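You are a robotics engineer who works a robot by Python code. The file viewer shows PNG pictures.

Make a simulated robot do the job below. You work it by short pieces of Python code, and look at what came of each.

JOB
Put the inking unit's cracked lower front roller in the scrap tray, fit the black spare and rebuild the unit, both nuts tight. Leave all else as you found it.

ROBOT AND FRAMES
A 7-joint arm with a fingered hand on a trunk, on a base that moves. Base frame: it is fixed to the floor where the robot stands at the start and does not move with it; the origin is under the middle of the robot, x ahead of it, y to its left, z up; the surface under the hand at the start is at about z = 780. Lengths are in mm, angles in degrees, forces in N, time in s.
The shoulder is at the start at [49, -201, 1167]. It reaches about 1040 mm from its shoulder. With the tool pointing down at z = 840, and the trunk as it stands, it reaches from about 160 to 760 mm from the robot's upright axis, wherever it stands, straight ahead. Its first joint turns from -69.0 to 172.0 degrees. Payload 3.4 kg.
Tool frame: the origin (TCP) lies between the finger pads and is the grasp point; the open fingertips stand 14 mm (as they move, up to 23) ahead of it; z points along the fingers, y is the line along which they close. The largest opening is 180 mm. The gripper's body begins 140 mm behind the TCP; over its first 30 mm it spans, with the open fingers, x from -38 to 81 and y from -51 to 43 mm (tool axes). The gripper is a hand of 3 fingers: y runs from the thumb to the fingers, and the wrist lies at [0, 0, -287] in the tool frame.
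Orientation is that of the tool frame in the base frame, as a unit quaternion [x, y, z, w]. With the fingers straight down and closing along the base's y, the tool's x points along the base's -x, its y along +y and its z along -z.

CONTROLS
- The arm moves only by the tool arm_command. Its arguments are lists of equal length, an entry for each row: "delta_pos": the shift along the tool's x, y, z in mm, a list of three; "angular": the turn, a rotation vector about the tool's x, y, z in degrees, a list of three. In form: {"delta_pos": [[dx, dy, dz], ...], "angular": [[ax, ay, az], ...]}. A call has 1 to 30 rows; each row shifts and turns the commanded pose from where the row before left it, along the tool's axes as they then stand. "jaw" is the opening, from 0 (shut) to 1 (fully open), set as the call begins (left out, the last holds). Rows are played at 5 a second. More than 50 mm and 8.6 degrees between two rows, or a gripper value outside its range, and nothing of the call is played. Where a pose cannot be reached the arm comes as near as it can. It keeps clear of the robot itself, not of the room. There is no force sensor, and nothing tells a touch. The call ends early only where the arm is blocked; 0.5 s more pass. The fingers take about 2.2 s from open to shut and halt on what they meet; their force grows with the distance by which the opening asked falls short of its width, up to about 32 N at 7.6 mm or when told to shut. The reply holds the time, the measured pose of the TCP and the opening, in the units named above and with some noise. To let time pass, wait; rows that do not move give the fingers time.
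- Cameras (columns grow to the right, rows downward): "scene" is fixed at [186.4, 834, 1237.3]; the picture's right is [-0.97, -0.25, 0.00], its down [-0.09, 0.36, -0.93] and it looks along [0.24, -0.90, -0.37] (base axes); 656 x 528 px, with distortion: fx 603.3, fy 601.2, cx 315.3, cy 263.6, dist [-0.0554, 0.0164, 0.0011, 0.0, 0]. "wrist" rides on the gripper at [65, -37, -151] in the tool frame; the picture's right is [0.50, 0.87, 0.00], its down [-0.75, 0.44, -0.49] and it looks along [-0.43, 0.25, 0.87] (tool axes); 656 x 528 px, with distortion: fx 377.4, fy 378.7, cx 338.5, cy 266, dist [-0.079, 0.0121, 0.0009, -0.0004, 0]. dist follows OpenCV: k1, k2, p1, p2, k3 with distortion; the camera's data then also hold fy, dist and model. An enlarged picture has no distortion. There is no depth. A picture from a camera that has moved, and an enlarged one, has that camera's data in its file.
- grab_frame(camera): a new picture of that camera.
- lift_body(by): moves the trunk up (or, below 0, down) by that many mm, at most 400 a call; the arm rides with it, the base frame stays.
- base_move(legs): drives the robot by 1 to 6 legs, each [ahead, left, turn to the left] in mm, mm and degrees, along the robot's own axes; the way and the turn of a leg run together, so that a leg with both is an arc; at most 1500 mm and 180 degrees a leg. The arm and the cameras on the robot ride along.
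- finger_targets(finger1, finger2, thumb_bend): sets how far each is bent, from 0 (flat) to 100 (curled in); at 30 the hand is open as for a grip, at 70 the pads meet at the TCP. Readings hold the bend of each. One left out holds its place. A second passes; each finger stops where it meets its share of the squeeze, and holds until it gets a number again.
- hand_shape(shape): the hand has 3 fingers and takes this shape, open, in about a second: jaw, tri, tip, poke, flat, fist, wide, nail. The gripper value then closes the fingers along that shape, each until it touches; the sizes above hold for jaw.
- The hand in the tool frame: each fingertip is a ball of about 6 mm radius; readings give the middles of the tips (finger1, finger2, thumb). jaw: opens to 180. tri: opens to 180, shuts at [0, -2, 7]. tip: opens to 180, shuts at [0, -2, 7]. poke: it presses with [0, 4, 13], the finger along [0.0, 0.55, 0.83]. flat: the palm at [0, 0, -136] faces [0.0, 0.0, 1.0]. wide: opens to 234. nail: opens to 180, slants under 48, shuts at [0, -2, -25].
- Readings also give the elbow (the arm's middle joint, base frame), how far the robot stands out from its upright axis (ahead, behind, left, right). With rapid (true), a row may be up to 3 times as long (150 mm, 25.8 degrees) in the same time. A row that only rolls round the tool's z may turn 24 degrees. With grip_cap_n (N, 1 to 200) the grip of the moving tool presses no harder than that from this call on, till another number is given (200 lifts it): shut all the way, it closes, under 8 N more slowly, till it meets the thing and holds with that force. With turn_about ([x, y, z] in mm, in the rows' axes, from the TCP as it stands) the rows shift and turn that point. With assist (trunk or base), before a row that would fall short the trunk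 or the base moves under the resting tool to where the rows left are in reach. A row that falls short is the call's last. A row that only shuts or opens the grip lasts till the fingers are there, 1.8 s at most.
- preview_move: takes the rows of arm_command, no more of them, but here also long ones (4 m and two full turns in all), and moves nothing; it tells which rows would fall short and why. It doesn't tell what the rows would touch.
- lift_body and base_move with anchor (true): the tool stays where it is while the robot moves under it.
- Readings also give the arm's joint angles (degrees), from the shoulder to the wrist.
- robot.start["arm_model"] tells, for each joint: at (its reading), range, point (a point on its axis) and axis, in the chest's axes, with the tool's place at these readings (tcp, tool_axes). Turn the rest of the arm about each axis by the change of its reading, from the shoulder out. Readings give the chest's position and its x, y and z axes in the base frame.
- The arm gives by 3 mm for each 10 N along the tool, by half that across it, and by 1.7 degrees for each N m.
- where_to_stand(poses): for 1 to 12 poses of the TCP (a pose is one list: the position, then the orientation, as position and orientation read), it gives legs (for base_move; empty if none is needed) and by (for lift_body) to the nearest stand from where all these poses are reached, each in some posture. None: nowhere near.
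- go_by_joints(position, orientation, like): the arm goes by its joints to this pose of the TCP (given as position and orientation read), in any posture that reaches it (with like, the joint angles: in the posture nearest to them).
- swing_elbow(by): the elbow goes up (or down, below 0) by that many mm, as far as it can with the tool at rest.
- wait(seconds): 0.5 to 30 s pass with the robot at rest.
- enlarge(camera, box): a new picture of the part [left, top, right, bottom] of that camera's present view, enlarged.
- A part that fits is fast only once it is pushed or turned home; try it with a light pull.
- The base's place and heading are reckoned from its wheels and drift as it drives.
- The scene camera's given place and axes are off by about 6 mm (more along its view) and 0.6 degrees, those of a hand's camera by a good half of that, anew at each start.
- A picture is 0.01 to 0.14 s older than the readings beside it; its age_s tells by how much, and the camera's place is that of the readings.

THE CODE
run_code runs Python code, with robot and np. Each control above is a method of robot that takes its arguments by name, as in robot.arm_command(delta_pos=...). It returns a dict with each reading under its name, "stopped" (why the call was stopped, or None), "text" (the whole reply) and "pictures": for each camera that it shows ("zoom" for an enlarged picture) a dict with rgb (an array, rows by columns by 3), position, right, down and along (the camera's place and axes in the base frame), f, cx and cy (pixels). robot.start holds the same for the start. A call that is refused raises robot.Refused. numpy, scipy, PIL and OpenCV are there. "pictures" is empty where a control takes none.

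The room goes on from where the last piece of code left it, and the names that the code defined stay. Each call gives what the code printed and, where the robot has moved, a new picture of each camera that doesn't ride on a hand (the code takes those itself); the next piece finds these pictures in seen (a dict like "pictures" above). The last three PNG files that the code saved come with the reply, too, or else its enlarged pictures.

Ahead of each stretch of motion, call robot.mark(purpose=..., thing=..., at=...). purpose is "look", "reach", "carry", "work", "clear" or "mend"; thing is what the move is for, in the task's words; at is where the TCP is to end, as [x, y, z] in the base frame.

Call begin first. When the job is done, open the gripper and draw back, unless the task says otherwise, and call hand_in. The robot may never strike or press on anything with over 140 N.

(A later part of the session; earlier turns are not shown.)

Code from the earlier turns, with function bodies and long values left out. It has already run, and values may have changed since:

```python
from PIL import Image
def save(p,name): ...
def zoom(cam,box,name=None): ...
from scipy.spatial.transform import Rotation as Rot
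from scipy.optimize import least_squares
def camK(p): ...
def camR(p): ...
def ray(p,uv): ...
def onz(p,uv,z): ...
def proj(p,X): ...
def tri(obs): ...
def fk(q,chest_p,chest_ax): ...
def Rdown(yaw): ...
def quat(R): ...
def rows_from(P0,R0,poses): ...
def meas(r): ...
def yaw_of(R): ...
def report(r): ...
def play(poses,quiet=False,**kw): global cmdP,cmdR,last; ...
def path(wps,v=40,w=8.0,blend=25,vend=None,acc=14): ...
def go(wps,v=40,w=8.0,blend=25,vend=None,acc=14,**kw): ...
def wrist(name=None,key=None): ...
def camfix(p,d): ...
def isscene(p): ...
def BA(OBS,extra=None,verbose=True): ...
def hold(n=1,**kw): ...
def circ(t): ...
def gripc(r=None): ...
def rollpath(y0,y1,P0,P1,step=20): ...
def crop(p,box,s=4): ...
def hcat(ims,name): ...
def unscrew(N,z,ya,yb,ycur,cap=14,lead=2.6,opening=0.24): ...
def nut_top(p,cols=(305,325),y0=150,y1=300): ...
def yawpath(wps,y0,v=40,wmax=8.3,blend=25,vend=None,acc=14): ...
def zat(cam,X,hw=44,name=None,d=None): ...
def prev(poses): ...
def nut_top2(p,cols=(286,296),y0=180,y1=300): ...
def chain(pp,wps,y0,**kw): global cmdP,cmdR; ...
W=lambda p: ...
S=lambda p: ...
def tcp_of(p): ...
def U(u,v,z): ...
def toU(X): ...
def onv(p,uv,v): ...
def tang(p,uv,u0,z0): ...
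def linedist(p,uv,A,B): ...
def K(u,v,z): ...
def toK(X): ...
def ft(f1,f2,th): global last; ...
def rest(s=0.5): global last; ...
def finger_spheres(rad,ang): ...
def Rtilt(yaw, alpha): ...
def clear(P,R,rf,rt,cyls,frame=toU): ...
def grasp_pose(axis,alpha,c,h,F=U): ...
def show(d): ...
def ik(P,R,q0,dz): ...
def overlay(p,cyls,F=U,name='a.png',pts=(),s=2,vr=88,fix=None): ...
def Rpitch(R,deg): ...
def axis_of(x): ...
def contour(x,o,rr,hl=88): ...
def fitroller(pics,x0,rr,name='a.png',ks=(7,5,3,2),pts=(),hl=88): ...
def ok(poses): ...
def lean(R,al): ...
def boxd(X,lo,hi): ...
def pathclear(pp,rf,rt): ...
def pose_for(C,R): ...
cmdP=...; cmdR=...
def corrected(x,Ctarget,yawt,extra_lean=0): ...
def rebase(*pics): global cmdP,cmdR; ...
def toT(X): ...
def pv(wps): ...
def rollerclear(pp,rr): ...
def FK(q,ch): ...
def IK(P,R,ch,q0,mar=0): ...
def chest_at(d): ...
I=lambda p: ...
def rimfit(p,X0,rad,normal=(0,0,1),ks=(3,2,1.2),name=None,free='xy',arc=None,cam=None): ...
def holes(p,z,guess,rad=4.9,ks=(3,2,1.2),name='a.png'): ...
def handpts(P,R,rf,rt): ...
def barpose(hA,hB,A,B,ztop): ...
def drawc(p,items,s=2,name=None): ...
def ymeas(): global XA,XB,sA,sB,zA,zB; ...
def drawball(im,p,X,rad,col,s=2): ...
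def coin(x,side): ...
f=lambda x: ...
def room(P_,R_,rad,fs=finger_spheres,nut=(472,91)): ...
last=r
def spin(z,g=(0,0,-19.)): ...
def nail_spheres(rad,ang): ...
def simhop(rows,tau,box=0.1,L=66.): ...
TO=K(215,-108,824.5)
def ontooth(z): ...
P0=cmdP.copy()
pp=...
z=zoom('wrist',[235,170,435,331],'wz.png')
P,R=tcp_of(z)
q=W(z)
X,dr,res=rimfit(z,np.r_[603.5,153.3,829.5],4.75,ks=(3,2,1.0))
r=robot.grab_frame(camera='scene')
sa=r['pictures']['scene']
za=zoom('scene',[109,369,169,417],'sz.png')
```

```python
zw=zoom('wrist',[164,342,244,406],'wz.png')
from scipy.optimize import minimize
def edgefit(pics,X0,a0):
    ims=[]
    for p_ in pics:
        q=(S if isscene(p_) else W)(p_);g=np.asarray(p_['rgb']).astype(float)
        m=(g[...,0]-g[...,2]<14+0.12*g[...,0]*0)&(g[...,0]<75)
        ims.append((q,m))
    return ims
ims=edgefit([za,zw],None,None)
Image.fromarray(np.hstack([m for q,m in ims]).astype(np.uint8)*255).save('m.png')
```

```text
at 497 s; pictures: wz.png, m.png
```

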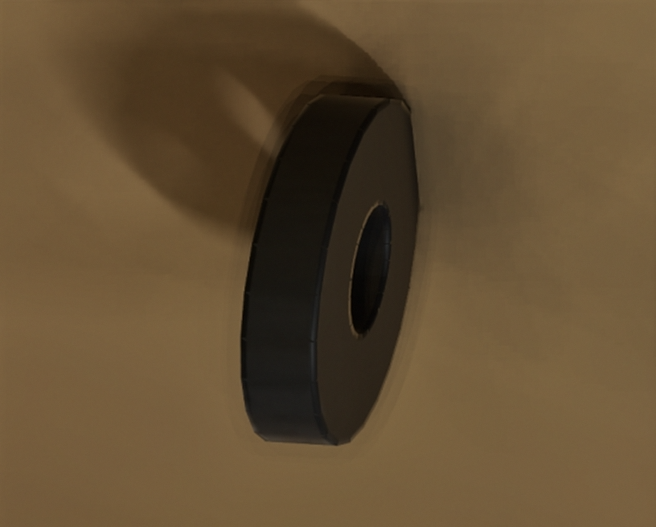

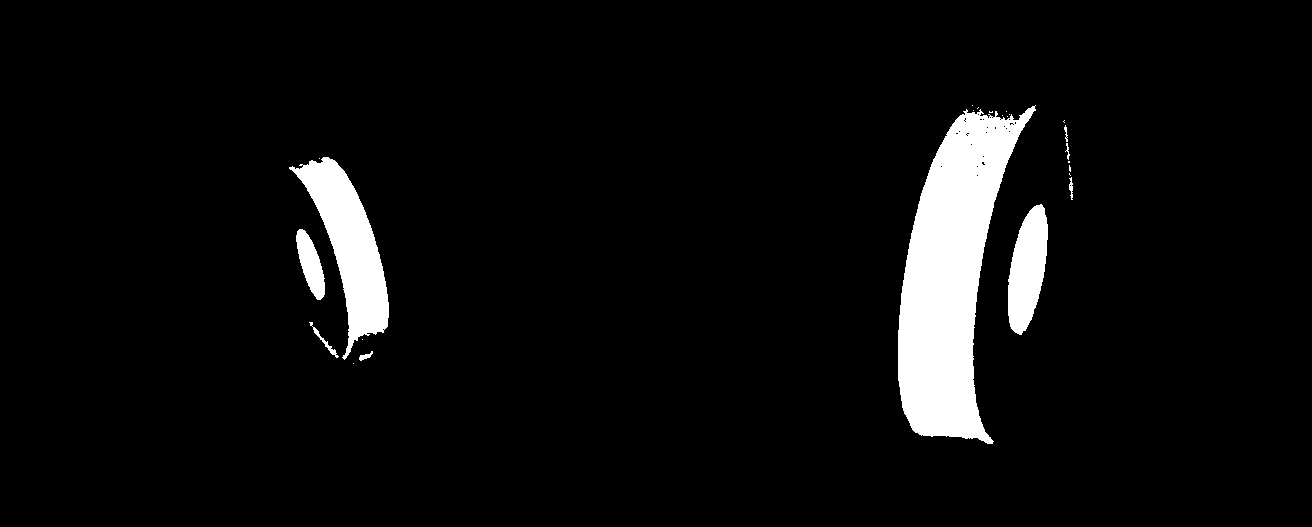

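```python
pts_w=[(256,240),(243,340),(273,160),(243,385)]   # far-face rim
pts_w2=[(317,340),(325,240),(350,160),(317,400),(416,240),(395,350),(378,110)] # near-face rim
def fitstand(q,A,B,hole,x0):
    th=np.linspace(0,2*np.pi,720)
    def ring(x,s,rad):
        n=np.array([np.cos(x[2]),np.sin(x[2]),0]);e=np.array([-n[1],n[0],0])
        return np.array([x[0],x[1],x[3]])+s*2.5*n+rad*(np.cos(th)[:,None]*e+np.sin(th)[:,None]*np.array([0,0,1.]))
    def f(x):
        o=[]
        for P_,s,rad in ((A,-x0[4],12),(B,x0[4],12),(hole,x0[4],4.75)):
            uv=proj(q,ring(x,s,rad));o+=[np.linalg.norm(uv-np.array(p_),axis=1).min() for p_ in P_]
        return np.r_[o,(x[3]-799.6)*20]
    r_=least_squares(f,x0[:4],diff_step=None,x_scale=[1,1,0.05,1]);return r_.x[:2],np.degrees(r_.x[2]),r_.x[3],np.round(r_.fun,1)
Xw=onz(W(zw),(330,270),799.6);Xs=onz(S(za),(332,257),799.6);print(Xw,Xs)
for a in (0.3,0.5):
    print(fitstand(W(zw),pts_w,pts_w2,[(352,290),(390,235),(382,204),(362,335)],[Xw[0],Xw[1],a,799.6,-1]))
    print(fitstand(S(za),[(389,300),(373,220),(350,175)],[(347,320),(333,235),(305,180),(276,200),(300,300)],[(297,235),(326,290),(304,228),(320,300)],[Xs[0],Xs[1],a,799.6,1]))
```

```text
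[572.3 262.7 799.6] [569.2 264.3 799.6]
(array([574.4, 260.9]), np.float64(9.60389125784928), np.float64(799.691809488167), array([15.9,  9.2, 18.4, 25.6, 27.7,  6.4, 25.3, 15.5,  9.2, 37.5, 41.9,  3.3,  2.5,  3.3, 35.4,  1.8]))
(array([568.2, 265.3]), np.float64(18.145558223620537), np.float64(799.6063618478496), array([11.5,  6.4,  3.1, 14.2,  5.3,  2.5, 20.3, 10.2, 10.9,  5.2,  6.1,  2.4,  0.1]))
(array([574.4, 261. ]), np.float64(9.675558861088632), np.float64(799.6908427746965), array([15.9,  9.3, 18.5, 25.4, 27.7,  6.3, 25.4, 15.4,  8.9, 37.6, 42. ,  3.2,  2.2,  3.6, 35.3,  1.8]))
(array([568.3, 265.1]), np.float64(18.188204906821575), np.float64(799.6063556524789), array([11.5,  6.5,  3.3, 14.3,  5.4,  2.6, 20.3,  9.9, 10.9,  5.2,  6. ,  2.6,  0.1]))
at 497 s; pictures: none, as the robot has not moved
```

```python
def ringp(x,s,rad,th=np.linspace(0,2*np.pi,1440)):
    n=np.array([np.cos(x[2])*np.cos(x[4]),np.sin(x[2])*np.cos(x[4]),np.sin(x[4])]);e=np.array([-np.sin(x[2]),np.cos(x[2]),0]);u=np.cross(n,e)
    return np.array([x[0],x[1],x[3]])+s*2.5*n+rad*(np.cos(th)[:,None]*e+np.sin(th)[:,None]*u)
def fitstand(q,A,B,hole,x0,sg):
    def f(x):
        o=[]
        for P_,s,rad in ((A,-sg,12),(B,sg,12),(hole,sg,4.75)):
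            uv=proj(q,ringp(x,s,rad));o+=[np.linalg.norm(uv-np.array(p_),axis=1).min() for p_ in P_]
        return np.r_[o,(x[3]-799.6)*20]
    best=None
    for a in (-0.3,0,0.3,0.6):
        for t in (-0.3,0,0.3):
            r_=least_squares(f,[x0[0],x0[1],a,799.6,t],x_scale=[1,1,0.05,1,0.05],diff_step=None)
            if best is None or r_.cost<best.cost: best=r_
    r_=best;return np.round(r_.x[:2],1),round(np.degrees(r_.x[2]),1),round(r_.x[3],1),round(np.degrees(r_.x[4]),1),np.round(r_.fun,1)
for sg in (-1,1):
    print(sg,fitstand(W(zw),pts_w,pts_w2,[(352,290),(390,235),(382,204),(362,335)],Xw,sg))
    print(sg,fitstand(S(za),[(389,300),(373,220),(350,175)],[(347,320),(333,235),(305,180),(276,200),(300,300)],[(297,235),(326,290),(304,228),(320,300)],Xs,sg))
zb=zoom('scene',[109,369,169,417],'sz.png')
```

```text
-1 (array([572.3, 262.2]), np.float64(50.9), np.float64(799.6), np.float64(0.6), array([ 2.9,  1.9,  2. ,  1. ,  0.4,  3.8,  0.3,  1.2,  0.7,  0.3,  2.2,  1.9,  0.2,  2. ,  2.9, -0.2]))
-1 (array([569.7, 263.6]), np.float64(68.2), np.float64(799.6), np.float64(14.0), array([10.7,  4.1,  7.6, 22.8, 48.1,  9.4, 11.4,  1.6, 26.5, 15.5, 20.4, 26.7, -0.2]))
1 (array([570.5, 262.3]), np.float64(48.7), np.float64(799.4), np.float64(-33.7), array([33.6,  1.2, 72.5, 10. , 44.8, 79.6, 31.9,  5. , 29. , 15.6,  4.4,  2.5,  7.5,  8.4, 37. , -3.4]))
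1 (array([569.3, 264.1]), np.float64(50.1), np.float64(799.6), np.float64(0.5), array([ 0.4,  1.8,  1. ,  1.7,  2.5,  0.2,  0. ,  1.8,  0.7,  0.7,  2.8,  0.5, -0. ]))
at 497 s; pictures: sz.png
```

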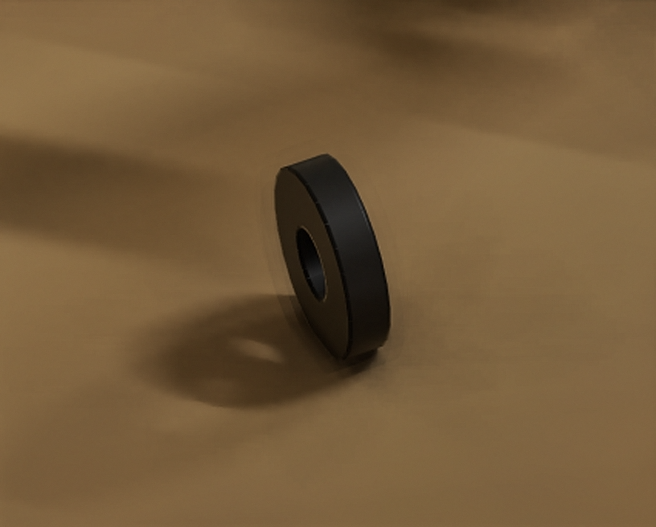

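```python
XE=np.array([571.0,263.0,799.6]);nE=np.array([np.cos(np.radians(50.5)),np.sin(np.radians(50.5)),0]);R_=Rdown(56)
th_dir=R_@np.array([0,-1,0]);print(th_dir)
C0=XE+12.0*nE-27*th_dir;ERR=np.array([-1.0,3.5,0])
print(C0,toK(C0))
robot.mark(purpose='mend',thing='near spacer',at=[round(C0[0],1),round(C0[1],1),784.0])
A=np.r_[(C0-ERR)[:2],803.]
pp=path([((605,152,835),Rdown(112)),(np.r_[A[:2],835],Rdown(60)),(A,R_)],v=36,w=8,blend=16)
assert ok(pp)
r=play(pp+[pp[-1]],jaw=0.228)
z=zoom('wrist',[215,154,455,347],'wz.png');s_=zat('scene',XE+[0,0,12],36,'sz.png')
```

```text
[ 0.8 -0.6  0. ]
[556.2 287.4 799.6] [156.1  24.2 799.6]
would fall short: row 9, 10 (row 9: joint 2 at its end (1 is at the shoulder); short by 10.0 mm and 4.0 degrees; the last pose is in reach with the trunk moved by -150.0 mm; with assist the robot looks for a place from which the rows are in reach)
Traceback (most recent call last):
  File "code240", line 8, in <module>
    assert ok(pp)
           ~~^^^^
AssertionError
at 497 s; pictures: scene
```

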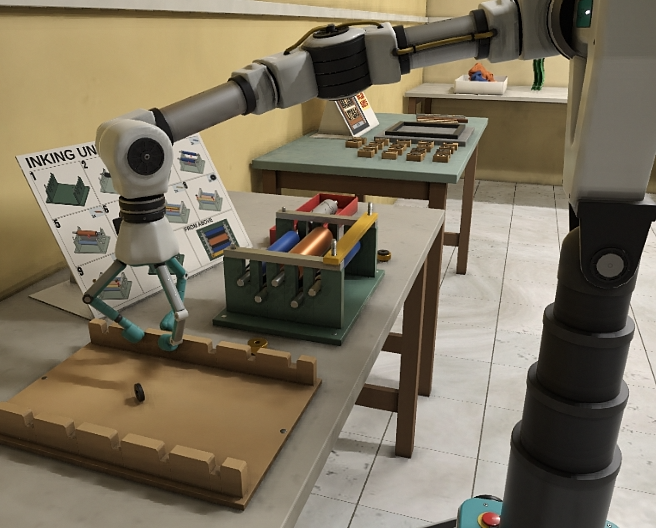

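```python
print(last['chest position'],last['trunk travel left (down, up)'],robot.start['chest position'])
def pose(P,yaw): return [float(x) for x in P]+[float(x) for x in Rot.from_matrix(Rdown(yaw)).as_quat()]
f_dir=np.array([np.cos(np.radians(86)),np.sin(np.radians(86)),0])
C0=XE+12.0*nE-27*f_dir;print(C0,toK(C0))
for yw in (56,176):
    L=[pose(np.r_[C0[:2],784],yw),pose(np.r_[C0[:2],830],yw),pose((562,252,768),yw),pose(K(161,-44,768),yw),pose(K(161,-44,845),yw),pose(K(161,-108,800),yw)]
    print(yw,robot.where_to_stand(poses=L)['text'][:300])
for yw in (56,116,176):
    R_=Rdown(yw);print(yw);pv([((605,152,835),Rdown(116)),(np.r_[C0[:2],835],R_),(np.r_[C0[:2],784],R_),((562,249,767),R_),(K(161,-47,767),R_)])
```

```text
[13.2, -1.8, 1256.5] [-364.0, 178.0] [33.8, -2.5, 1167.6]
[576.7 245.3 799.6] [179.6 -16.3 799.6]
56 legs: [[75.0, 75.0, 0.0]]
by: -100.0
176 legs: [[75.0, 75.0, 0.0]]
by: -100.0
56
every row is in reach | fingertips at the last pose, as now bent (base frame): [[533.0, 208.0, 792.0], [555.0, 241.0, 792.0], [574.0, 205.0, 792.0]]
116
every row is in reach | fingertips at the last pose, as now bent (base frame): [[552.0, 195.0, 792.0], [534.0, 231.0, 792.0], [575.0, 229.0, 792.0]]
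176
every row is in reach | fingertips at the last pose, as now bent (base frame): [[573.0, 205.0, 792.0], [533.0, 207.0, 792.0], [555.0, 242.0, 792.0]]
at 497 s; pictures: scene
```

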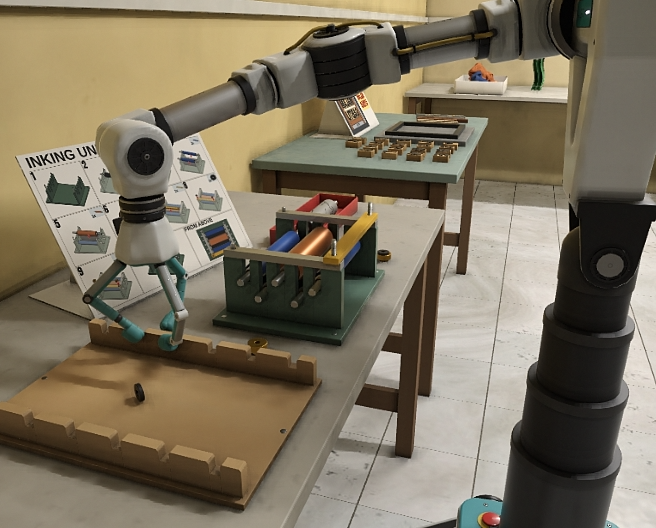

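```python
R_=Rdown(56)
robot.mark(purpose='mend',thing='near spacer',at=[round(C0[0],1),round(C0[1],1),784.0])
A=np.r_[(C0-ERR)[:2],802.]
pp=path([((605,152,830),Rdown(112)),(np.r_[A[:2],830],Rdown(60)),(A,R_)],v=36,w=8,blend=16)
assert ok(pp)
r=play(pp+[pp[-1]],jaw=0.228)
z=zoom('wrist',[215,154,455,347],'wz.png');s_=zat('scene',XE+[0,0,12],36,'sz.png')
P,R=tcp_of(z);T=np.array(r['fingertips']);print(P,(T@R.T+P))
```

```text
t 500.3 P [576.9 245.4 801.6] err [-0.8  3.6 -0.4] rerr [0.11, -0.2, 0.46] yaw 56.5 gap 40.7 bend [66.0, 66.0, 48.0] stopped None
   tips [[23.0, 13.3, -24.5], [-23.1, 13.6, -25.7], [-0.1, -27.2, -25.6]] q [79.8, -20.7, -104.5, 26.8, -86.1, 75.1, 82.1]
[575.8 245.2 801.3] [[552.  233.4 825.8]
 [577.4 271.9 827.1]
 [598.5 230.1 826.9]]
at 500 s; pictures: scene, wz.png, sz.png
```

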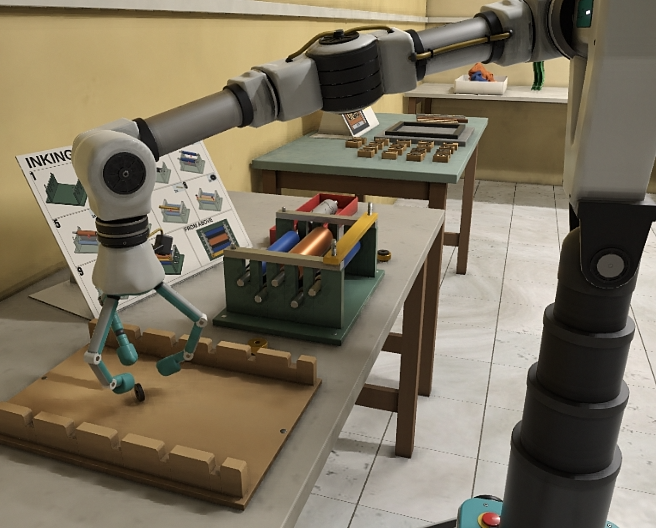

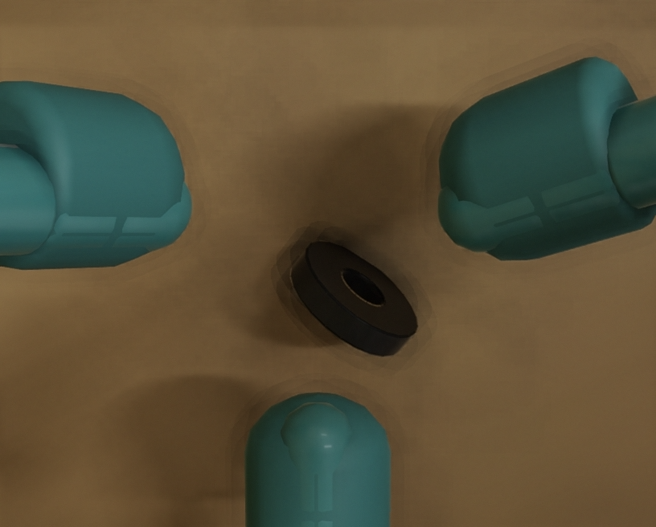

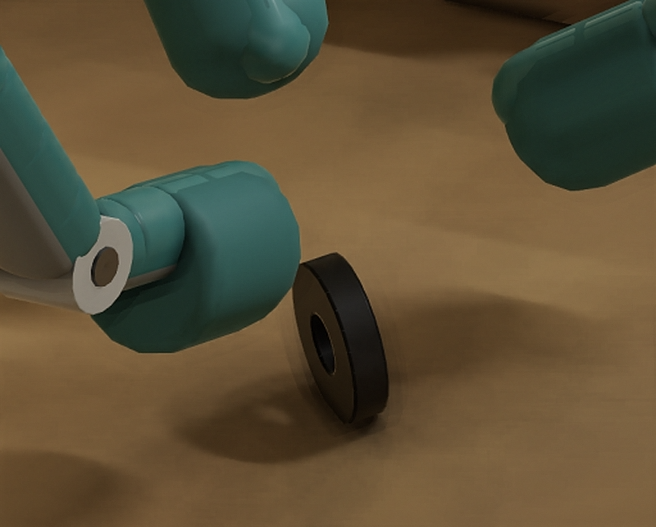

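```python
Xn=onz(W(z),(354,298),799.6);print(Xn,Xn-P)
assert np.linalg.norm((Xn-XE)[:2])<3
A=cmdP.copy();B=np.r_[A[:2],783.];C=B-10*nE
robot.mark(purpose='mend',thing='near spacer',at=[round(C[0]-1,1),round(C[1]+3.5,1),783.0])
pp=path([(B,R_),(C,R_)],v=8,acc=8,vend=4,blend=2)
assert ok(pp)
r=play(pp+[pp[-1]])
z=zoom('wrist',[215,154,455,347],'wz.png');s_=zat('scene',XE+[0,0,0],36,'sz.png')
```

```text
[571.  261.5 799.6] [-4.9 16.4 -1.7]
t 501.4 P [567.9 236.2 783.1] err [-3.5  2.1  0.1] rerr [0.16, -0.3, 0.36] yaw 56.4 gap 40.7 bend [66.0, 66.0, 48.0] stopped None
   tips [[23.0, 13.3, -24.5], [-23.1, 13.6, -25.7], [-0.1, -27.2, -25.6]] q [78.7, -18.4, -105.4, 31.1, -87.1, 73.3, 84.4]
at 502 s; pictures: scene, wz.png, sz.png
```

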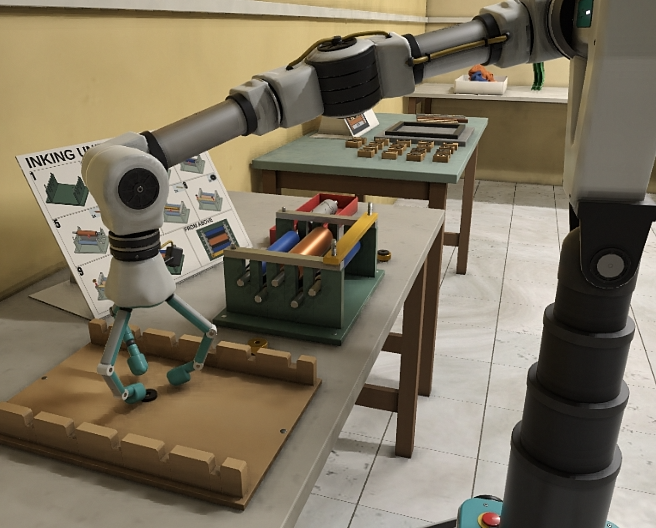

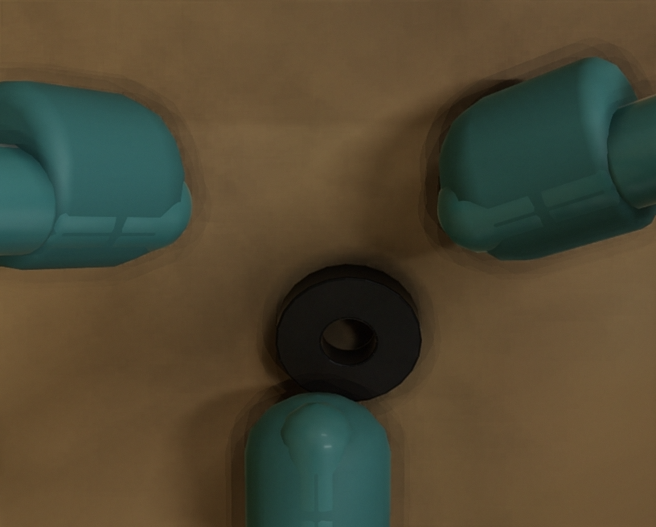

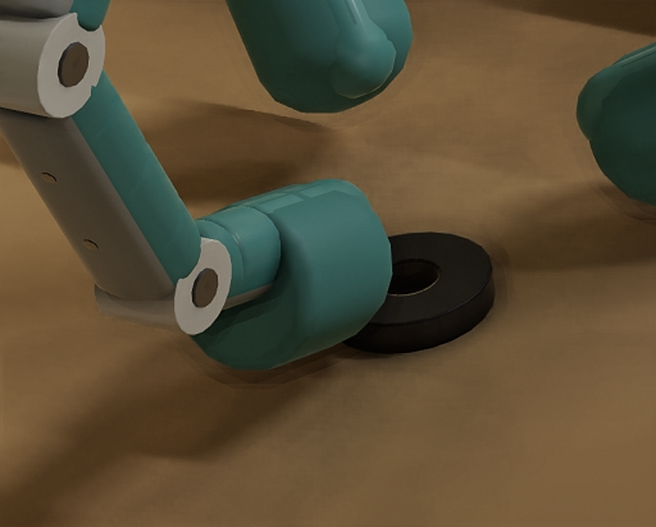

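```python
P,R=tcp_of(z);X,dr,res=rimfit(z,onz(W(z),(349,341),793.),4.75);print(P,X,toK(X),dr,X-P)
XS=X.copy();d=(X-P);d[2]=0
B=cmdP+d+np.array([0,-0.7,0]);B[2]=779;C=B.copy();C[2]=769.3
robot.mark(purpose='mend',thing='near spacer',at=[round(X[0],1),round(X[1],1),770.0])
pp=path([(B,R_),(C,R_)],v=10,acc=8,vend=4,blend=3)
assert ok(pp)
r=play(pp)
z=zoom('wrist',[235,170,435,331],'wz.png');X,o,dr=spin(z,(0,0,-23.));print(X,o,dr)
assert np.hypot(o[0],o[1])<5
r=hold(1,jaw=0.145)
z=zoom('wrist',[235,170,435,331],'wz2.png');X,o,dr=spin(z,(0,0,-23.));print(X,o,dr)
p=wrist('w.png')
```

```text
[568.2 237.  783.5] [564.4 255.4 793. ] [166.5  -7.1 793. ] -0.19289769363392748 [-3.8 18.4  9.5]
t 502.9 P [565.7 253.3 769.7] err [-1.9  1.5  0.4] rerr [0.11, -0.2, 0.31] yaw 56.3 gap 40.9 bend [66.0, 66.0, 48.0] stopped None
   tips [[23.0, 13.3, -24.5], [-23.1, 13.6, -25.7], [0.1, -25.9, -24.5]] q [73.3, -23.0, -93.5, 22.2, -100.2, 75.7, 80.6]
[564.4 253.5 792.2] [  0.5   1.  -23. ] -0.13387922132653202
t 503.9 P [564.8 253.6 770.8] err [-2.8  1.8  1.5] rerr [0.15, -0.05, 0.31] yaw 56.3 gap 25.3 bend [71.0, 71.0, 48.0] stopped None
   tips [[14.4, 9.4, -26.2], [-15.4, 7.9, -26.3], [-0.2, -18.6, -26.4]] q [73.3, -23.0, -93.6, 22.2, -100.1, 75.6, 80.6]
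[565.4 254.8 793.2] [ -1.1  -0.7 -23. ] -0.15629800041727027
at 504 s; pictures: scene, wz.png, wz2.png, w.png
```

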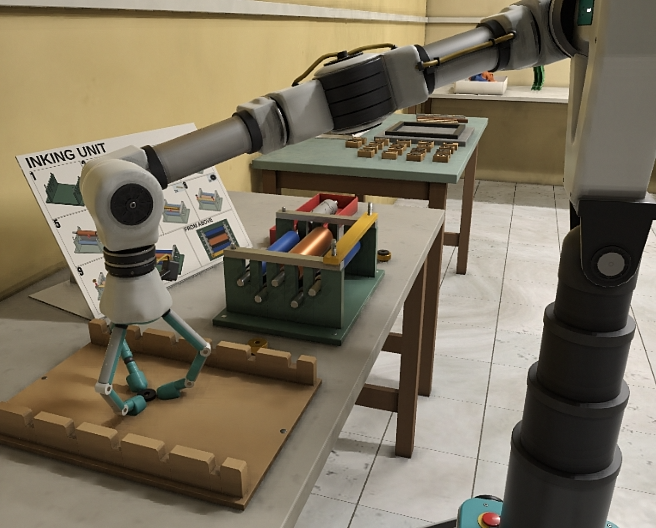

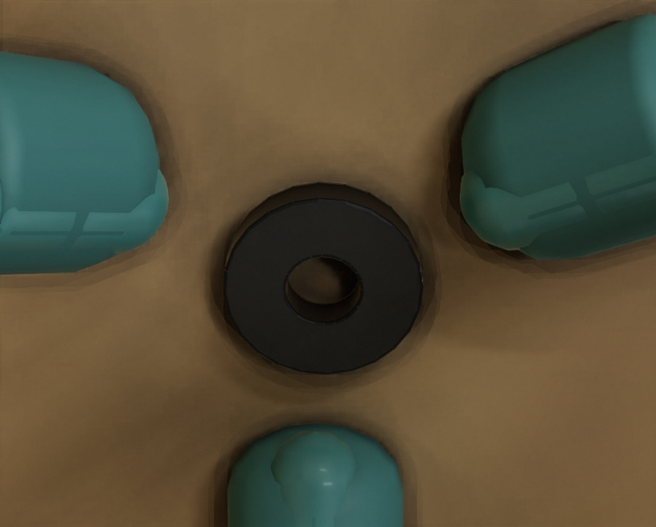

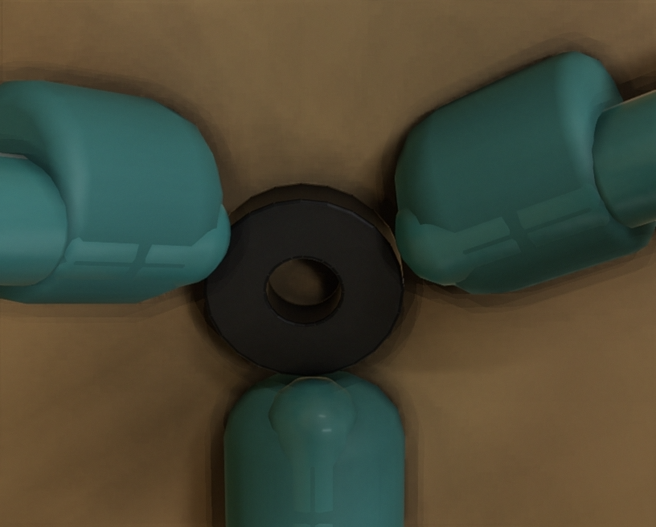

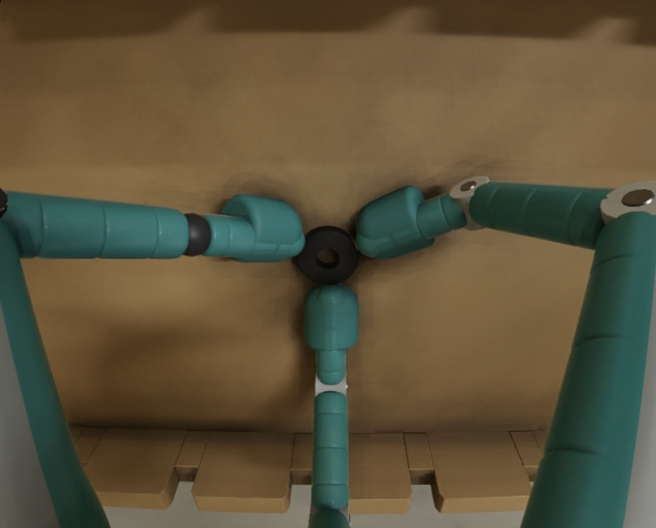

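```python
XS=np.array([564.8,254.3,793.]);XT=K(161,-44,793.);d=XT-XS;d[2]=0;print(XT,d)
robot.mark(purpose='mend',thing='near spacer',at=[round(XT[0],1),round(XT[1],1),770.0])
pp=path([(cmdP+d+np.array([0,-1,-0.6]),R_)],v=12,acc=6,vend=4)
assert ok(pp)
r=play(pp)
z=zoom('wrist',[235,170,435,331],'wz.png');X,o,dr=spin(z,(0,0,-23.));print(X,toK(X),o,dr)
p=wrist('w.png');s_=zat('scene',K(161,-75,810),50,'sz.png')
```

```text
[556.3 219.  793. ] [ -8.5 -35.3   0. ]
t 505.6 P [555.1 217.9 771.5] err [-4.   2.4  2.8] rerr [-0.15, -0.21, 0.36] yaw 56.4 gap 26.0 bend [70.0, 70.0, 48.0] stopped None
   tips [[16.3, 9.7, -24.8], [-17.1, 10.1, -25.0], [0.3, -20.3, -24.4]] q [74.4, -13.4, -94.9, 38.8, -100.4, 76.5, 87.7]
[558.4 216.8 794.5] [163.3 -46.1 794.5] [ -1.2  -2.8 -23. ] -0.07051512904702889
at 506 s; pictures: scene, wz.png, w.png, sz.png
```

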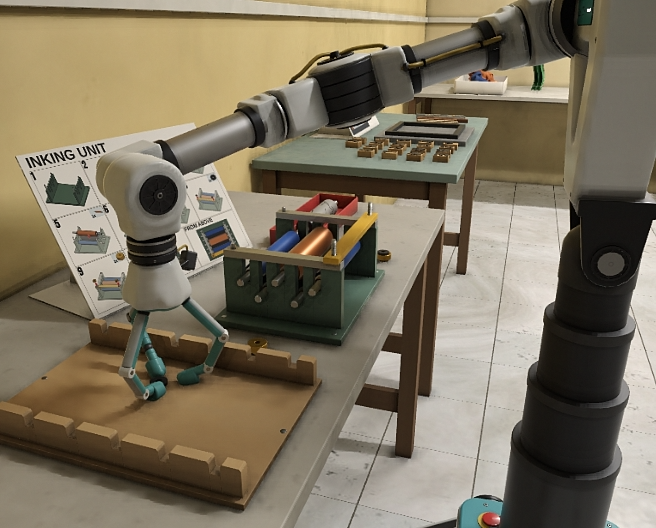

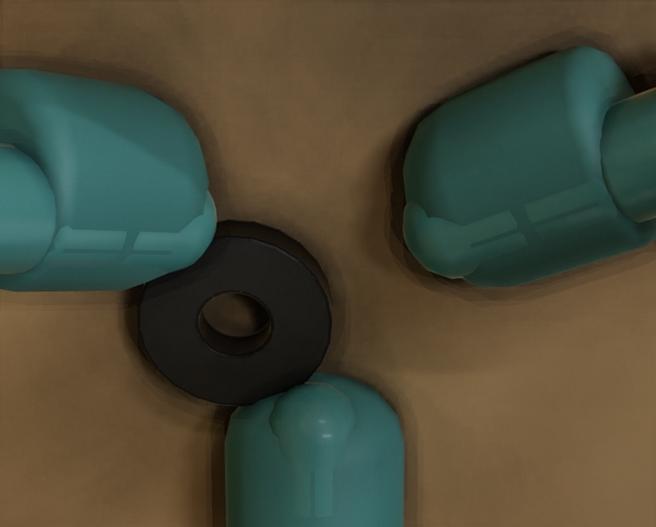

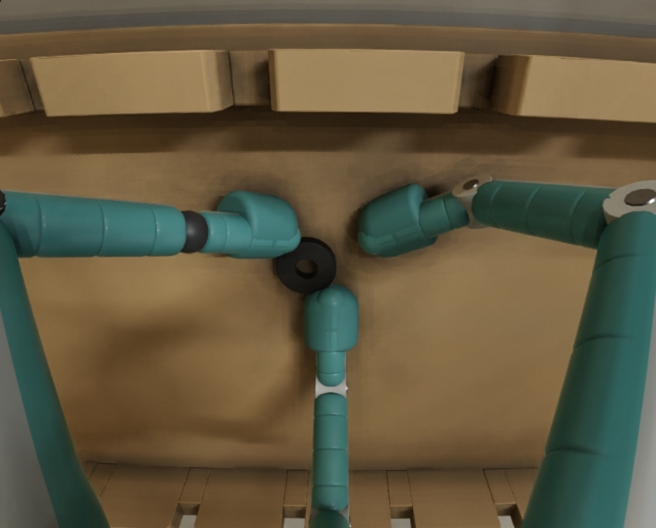

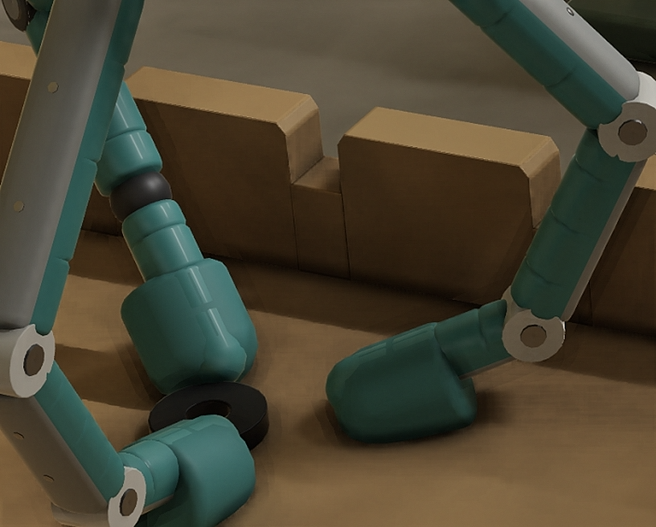

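```python
P,R=tcp_of(z);X,dr,res=rimfit(z,onz(W(z),(235,322),P[2]+22.0),4.75);print(P,X,toK(X),dr,X-P)
d=(X-P);d[2]=0
robot.mark(purpose='mend',thing='near spacer',at=[round(X[0],1),round(X[1],1),770.0])
B=cmdP+d*1.05;B[2]=770.5;C=B.copy();C[2]=767.7
pp=[(cmdP+np.array([0,0,2.0]),R_)]+[((cmdP+B)/2+np.array([0,0,1.5]),R_),(B,R_),(C,R_)]
assert ok(pp)
r=play(pp,jaw=0.195)
z=zoom('wrist',[235,170,435,331],'wz.png');X,o,dr=spin(z,(0,0,-23.));print(X,toK(X),o,dr)
p=wrist('w.png')
```

```text
[555.5 217.3 771.5] [565.6 222.1 793.5] [170.1 -40.2 793.5] -0.2054893708254757 [10.2  4.9 22. ]
t 506.8 P [568.8 220.2 770.5] err [-1.  -0.4  2.8] rerr [0.0, 0.0, 0.36] yaw 56.4 gap 35.3 bend [67.0, 67.0, 48.0] stopped None
   tips [[21.3, 12.2, -24.8], [-20.6, 12.1, -25.4], [0.2, -22.8, -25.2]] q [74.1, -15.9, -94.3, 32.6, -100.0, 76.2, 84.1]
[566.6 221.9 793.5] [171.1 -40.4 793.5] [  0.5   1.8 -23. ] -0.14700712256739212
at 507 s; pictures: scene, wz.png, w.png
```

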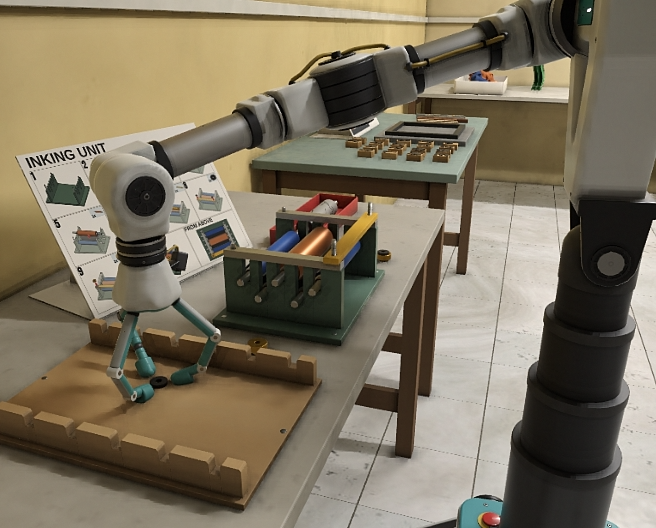

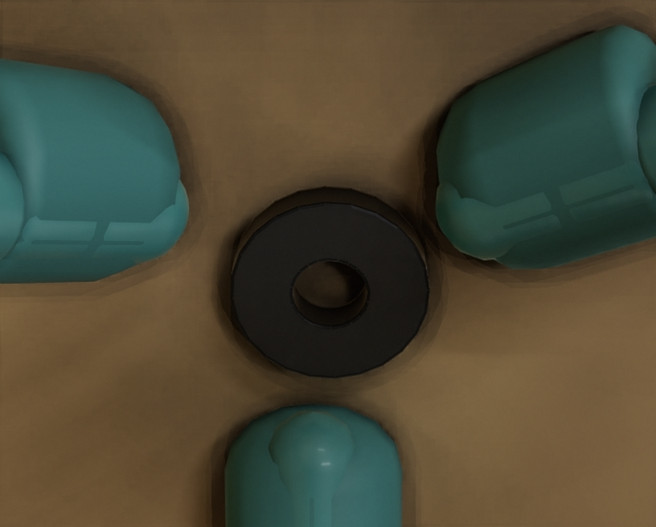

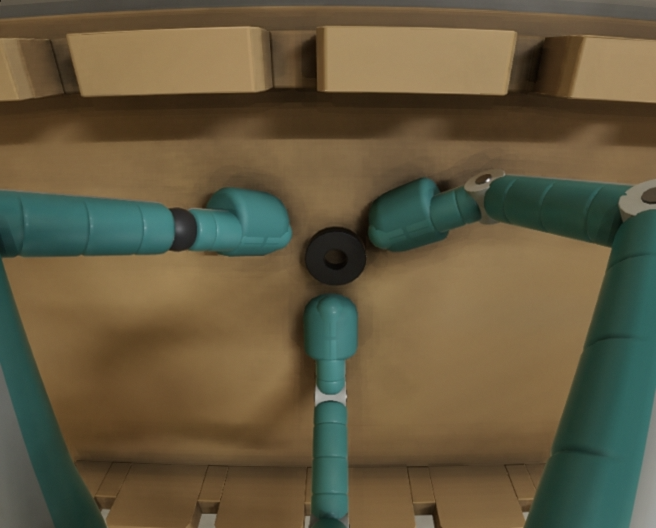

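```python
robot.mark(purpose='mend',thing='near spacer',at=[567.5,221.0,770.3])
r=hold(2,jaw=0,grip_cap_n=5)
zc=zoom('wrist',[235,170,435,331],'wz.png');X,o,dr=spin(zc,(0,0,-23.));print(X,o,dr)
T=np.array(r['fingertips']);print(np.hypot(T[:,0],T[:,1]))
p=wrist('w.png');Ps=np.array([meas(r)[0],tcp_of(zc)[0],tcp_of(p)[0]]);print(Ps,Ps.mean(0)-cmdP)
Pp=tcp_of(p)[0];sh=Ps.mean(0)-Pp
for px in [(318,27),(516,31),(508,95),(318,92),(254,27),(255,92)]:
    print(px,np.round(toK(onz(W(p),px,824.5-sh[2])+sh),1))
```

```text
t 507.8 P [569.3 220.1 770.5] err [-0.5 -0.5  2.8] rerr [-0.05, -0.16, 0.36] yaw 56.4 gap 20.3 bend [71.0, 71.0, 48.0] stopped None
   tips [[13.8, 7.6, -24.5], [-13.9, 8.3, -24.9], [-0.1, -16.5, -25.6]] q [74.1, -16.0, -94.3, 32.5, -100.0, 76.2, 84.1]
[568.8 221.4 793.5] [ -0.1   0.2 -23. ] -0.17228433856495656
[15.8 16.2 16.5]
[[569.3 220.1 770.5]
 [568.8 221.2 770.5]
 [568.8 221.2 770.5]] [-0.8  0.2  2.8]
(318, 27) [ 175.6 -116.5  824.5]
(516, 31) [ 130.2 -116.8  824.5]
(508, 95) [ 129.5 -102.9  824.5]
(318, 92) [ 175.9 -102.7  824.5]
(254, 27) [ 190.1 -116.6  824.5]
(255, 92) [ 191.1 -102.7  824.5]
at 508 s; pictures: scene, wz.png, w.png
```

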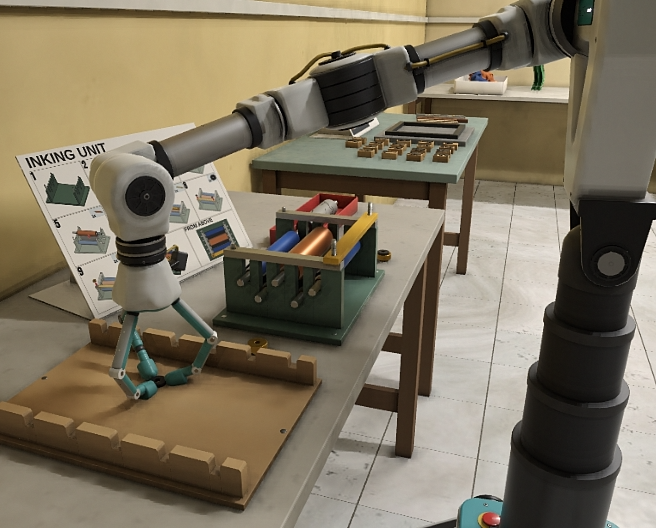

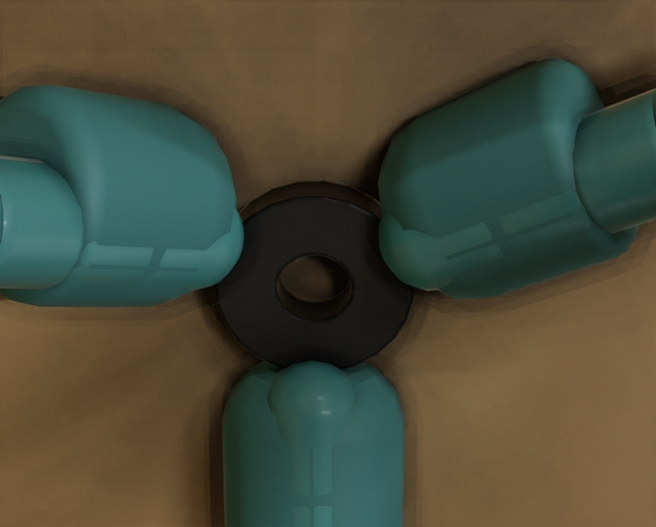

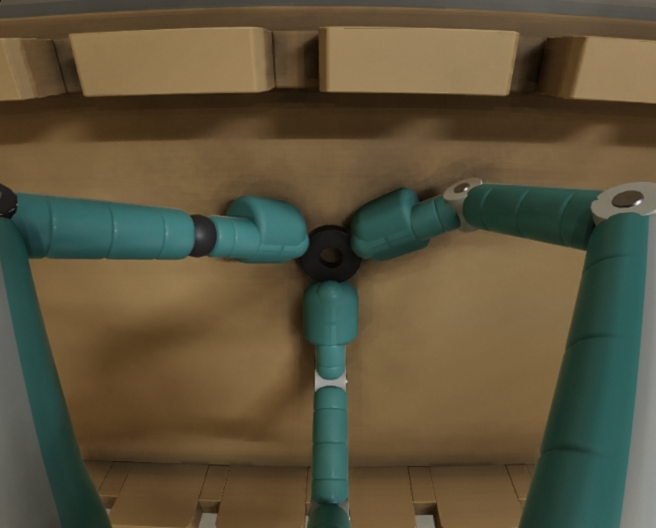

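```python
TO=K(163,-109,824.5);Pe=TO[:2]-np.array([-1.8,0.7]);P0=cmdP.copy();d=Pe-P0[:2]
print(TO,Pe,d)
pp=[(np.r_[P0[:2]+d*f,zz],cmdR.copy()) for f,zz in [(0,P0[2]+3),(0,836),(1.11,820),(1,799.7)]]
dp,an=rows_from(cmdP,cmdR,pp);t=robot.preview_move(delta_pos=dp,angular=an)['text'];print(t[:200]);assert t.startswith('every')
robot.mark(purpose='mend',thing='near spacer',at=[round(TO[0],1),round(TO[1],1),806.0])
r=play(pp,rapid=True)
z=zoom('wrist',[235,170,435,331],'wz.png')
print(spin(z,(0,0,-22.)))
p=wrist('w.png')
s_=zat('scene',TO,30,'sz.png')
```

```text
[553.7 154.  824.5] [555.5 153.3] [-14.3 -67.3]
every row is in reach
fingertips at the last pose, as now bent (base frame): [[539.0, 148.0, 824.0], [555.0, 171.0, 824.0], [567.0, 146.0, 824.0]]
t 509.2 P [552.9 156.7 807.4] err [-2.6  3.4  7.7] rerr [0.16, -0.3, 0.31] yaw 56.3 gap 21.2 bend [72.0, 72.0, 48.0] stopped None
   tips [[12.4, 6.9, -26.0], [-12.8, 6.8, -26.2], [-0.2, -13.8, -28.3]] q [78.0, -1.6, -94.3, 56.3, -99.5, 79.0, 92.9]
(array([554.6, 156.5, 831.6]), array([ -0.1,  -1.8, -22. ]), np.float64(-0.23901386794209092))
at 509 s; pictures: scene, wz.png, w.png, sz.png
```

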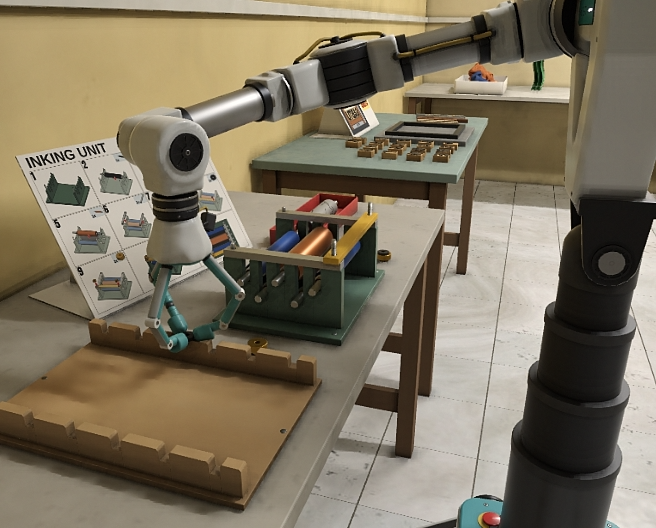

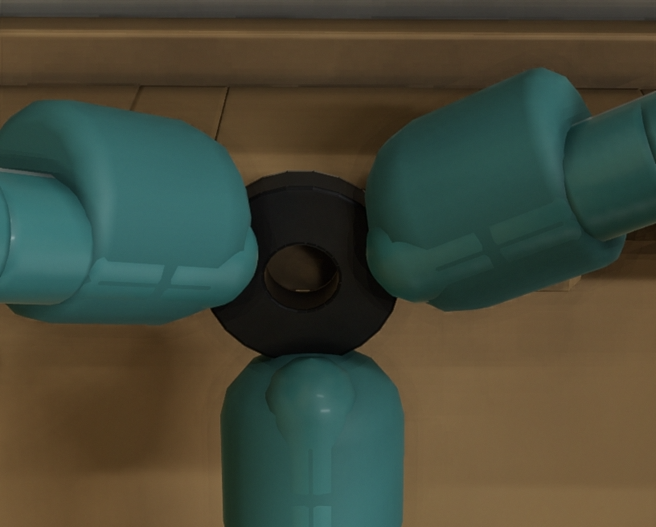

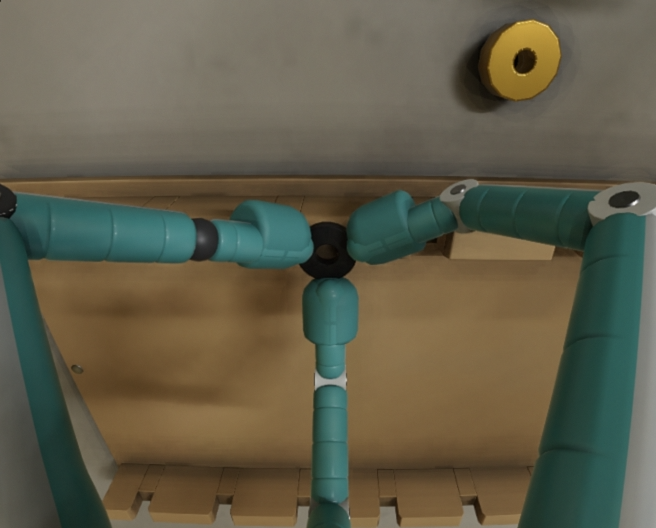

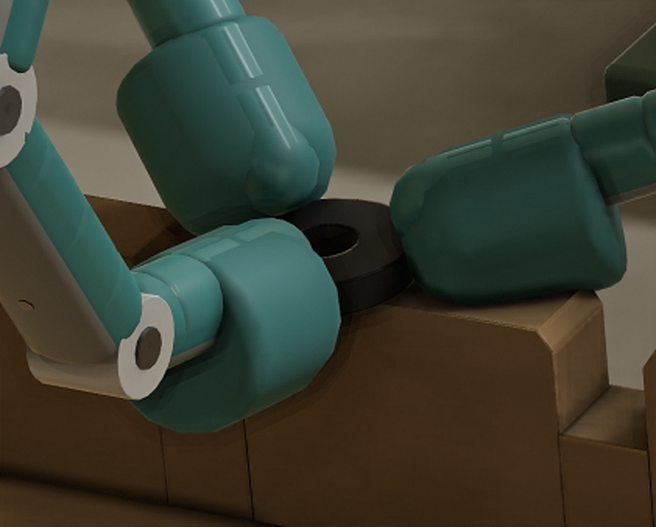

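```python
P,R=tcp_of(z);q=W(z)
for dz in (20.5,22):
    X,dr,res=rimfit(z,onz(q,(303,276),P[2]+dz),4.75,ks=(1.5,1.0));print('spacer',np.round(toK(X),1),dr,'tool',R.T@(X-P))
    for px in [(303,290),(550,291),(569,289)]: print('   edge',np.round(toK(onz(q,px,P[2]+dz-5)),1))
for px in [(449,258),(553,260),(453,232)]: print(px,np.round(toK(onz(W(p),px,P[2]+16)),1))
Image.fromarray(np.clip(np.asarray(z['rgb']).astype(float)*2.2,0,255).astype(np.uint8)).resize((1312,1056),Image.BICUBIC).crop((300,200,1312,900)).save('c.png')
print(np.round(toK(onz(S(s_),(333,240),829.5)),1),[np.round(toK(onz(S(s_),px,824.5)),1) for px in [(420,310),(538,332),(575,294)]])
```

```text
spacer [ 163.8 -105.7  830.1] -0.1983494488319693 tool [ -0.8  -1.4 -20.5]
   edge [ 163.8 -101.3  825.1]
   edge [ 132.5 -101.3  825.1]
   edge [ 130.1 -101.6  825.1]
spacer [ 163.7 -106.5  831.6] -0.23180300647210256 tool [ -0.1  -1.7 -22. ]
   edge [ 163.7 -102.1  826.6]
   edge [ 132.8 -102.1  826.6]
   edge [ 130.4 -102.4  826.6]
(449, 258) [ 113.7 -102.   825.6]
(553, 260) [  68.9 -101.3  825.6]
(453, 232) [ 113.8 -113.7  825.6]
[ 161.1 -107.5  829.5] [array([ 145.9, -102.6,  824.5]), array([ 128.7, -102.5,  824.5]), array([ 129. , -113. ,  824.5])]
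at 509 s; pictures: c.png
```

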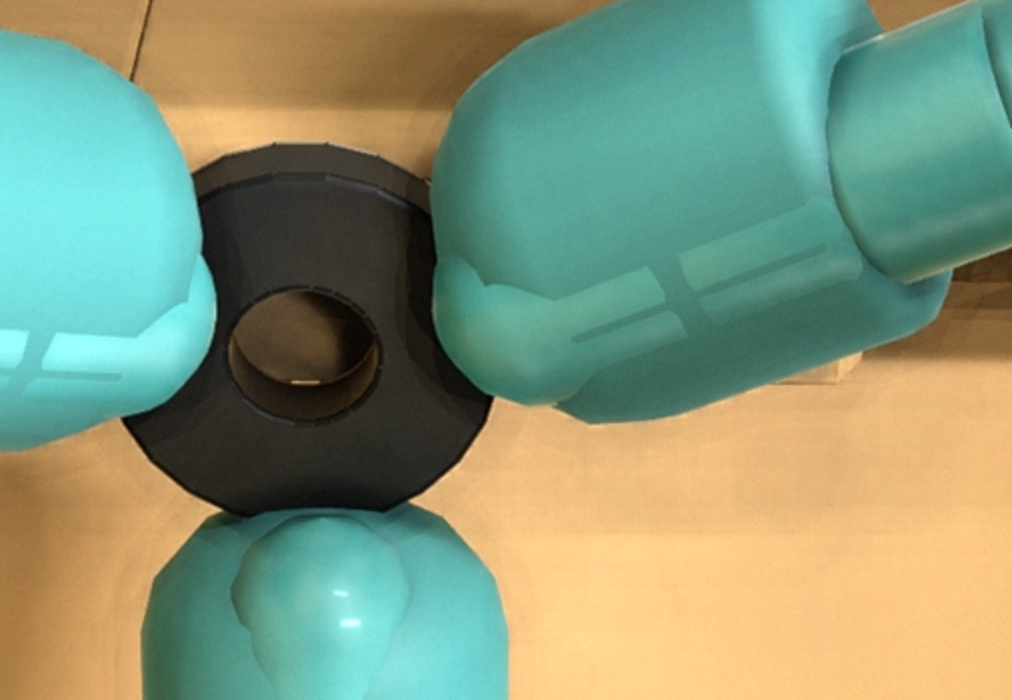

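```python
robot.mark(purpose='mend',thing='near spacer',at=[553.5,156.0,835.0])
P0=cmdP.copy()
pp=[(P0+np.array([0,1.3,16]),R_),(P0+np.array([0,1.3,34]),R_)]
r=play(pp,grip_cap_n=1)
s_=zat('scene',TO,30,'sz.png')
z=zoom('wrist',[235,110,435,271],'wz.png')
print(np.round(toK(onz(S(s_),(333,240),829.5)),1))
```

```text
t 510.6 P [553.5 157.9 834.7] err [-2.   3.3  1. ] rerr [0.1, 0.05, 0.31] yaw 56.3 gap 17.6 bend [72.0, 72.0, 48.0] stopped None
   tips [[11.9, 7.4, -25.6], [-12.9, 7.0, -24.5], [0.2, -15.5, -24.2]] q [80.1, -1.0, -93.3, 58.1, -98.3, 81.3, 93.7]
[ 161.1 -107.5  829.5]
at 511 s; pictures: scene, sz.png, wz.png
```

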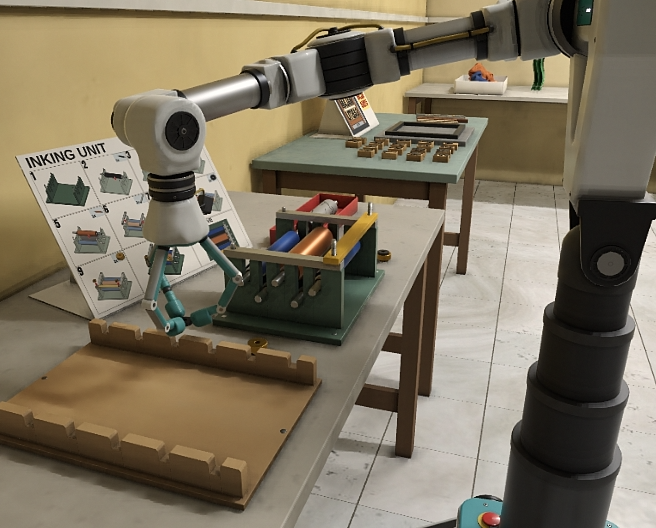

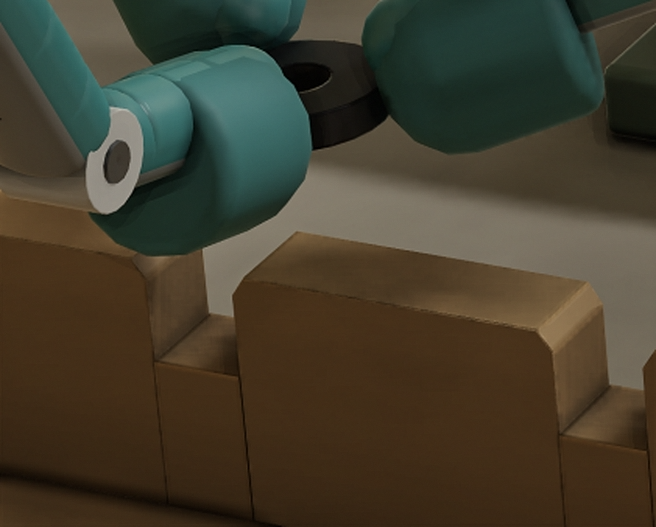

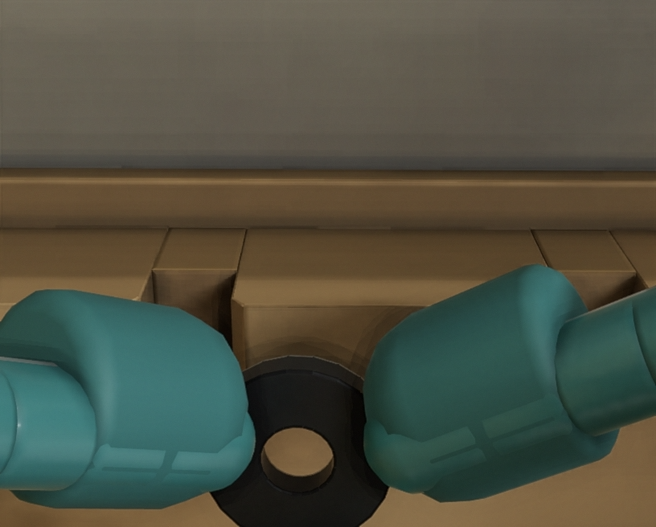

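```python
robot.mark(purpose='mend',thing='near spacer',at=[553.3,153.8,807.0])
P0=cmdP.copy()
pp=[(np.array([P0[0],P0[1]-3.0,818.]),R_),(np.array([P0[0],P0[1]-4.0,808.]),R_),(np.array([P0[0],P0[1]-4.0,805.]),R_)]
r=play(pp)
z=zoom('wrist',[235,170,435,331],'wz.png')
s_=zat('scene',TO,30,'sz.png')
print(spin(z,(0,0,-22.)))
```

```text
t 511.7 P [553.8 153.4 809.6] err [-1.7  2.8  4.6] rerr [0.21, -0.15, 0.46] yaw 56.5 gap 17.9 bend [72.0, 72.0, 48.0] stopped None
   tips [[11.9, 7.4, -25.6], [-12.9, 7.0, -24.5], [-0.1, -15.1, -26.4]] q [78.2, -1.0, -94.2, 56.9, -99.4, 79.3, 92.8]
(array([554.9, 152.1, 832. ]), array([  0.9,  -2.3, -22. ]), np.float64(-0.19687128958974454))
at 512 s; pictures: scene, wz.png, sz.png
```

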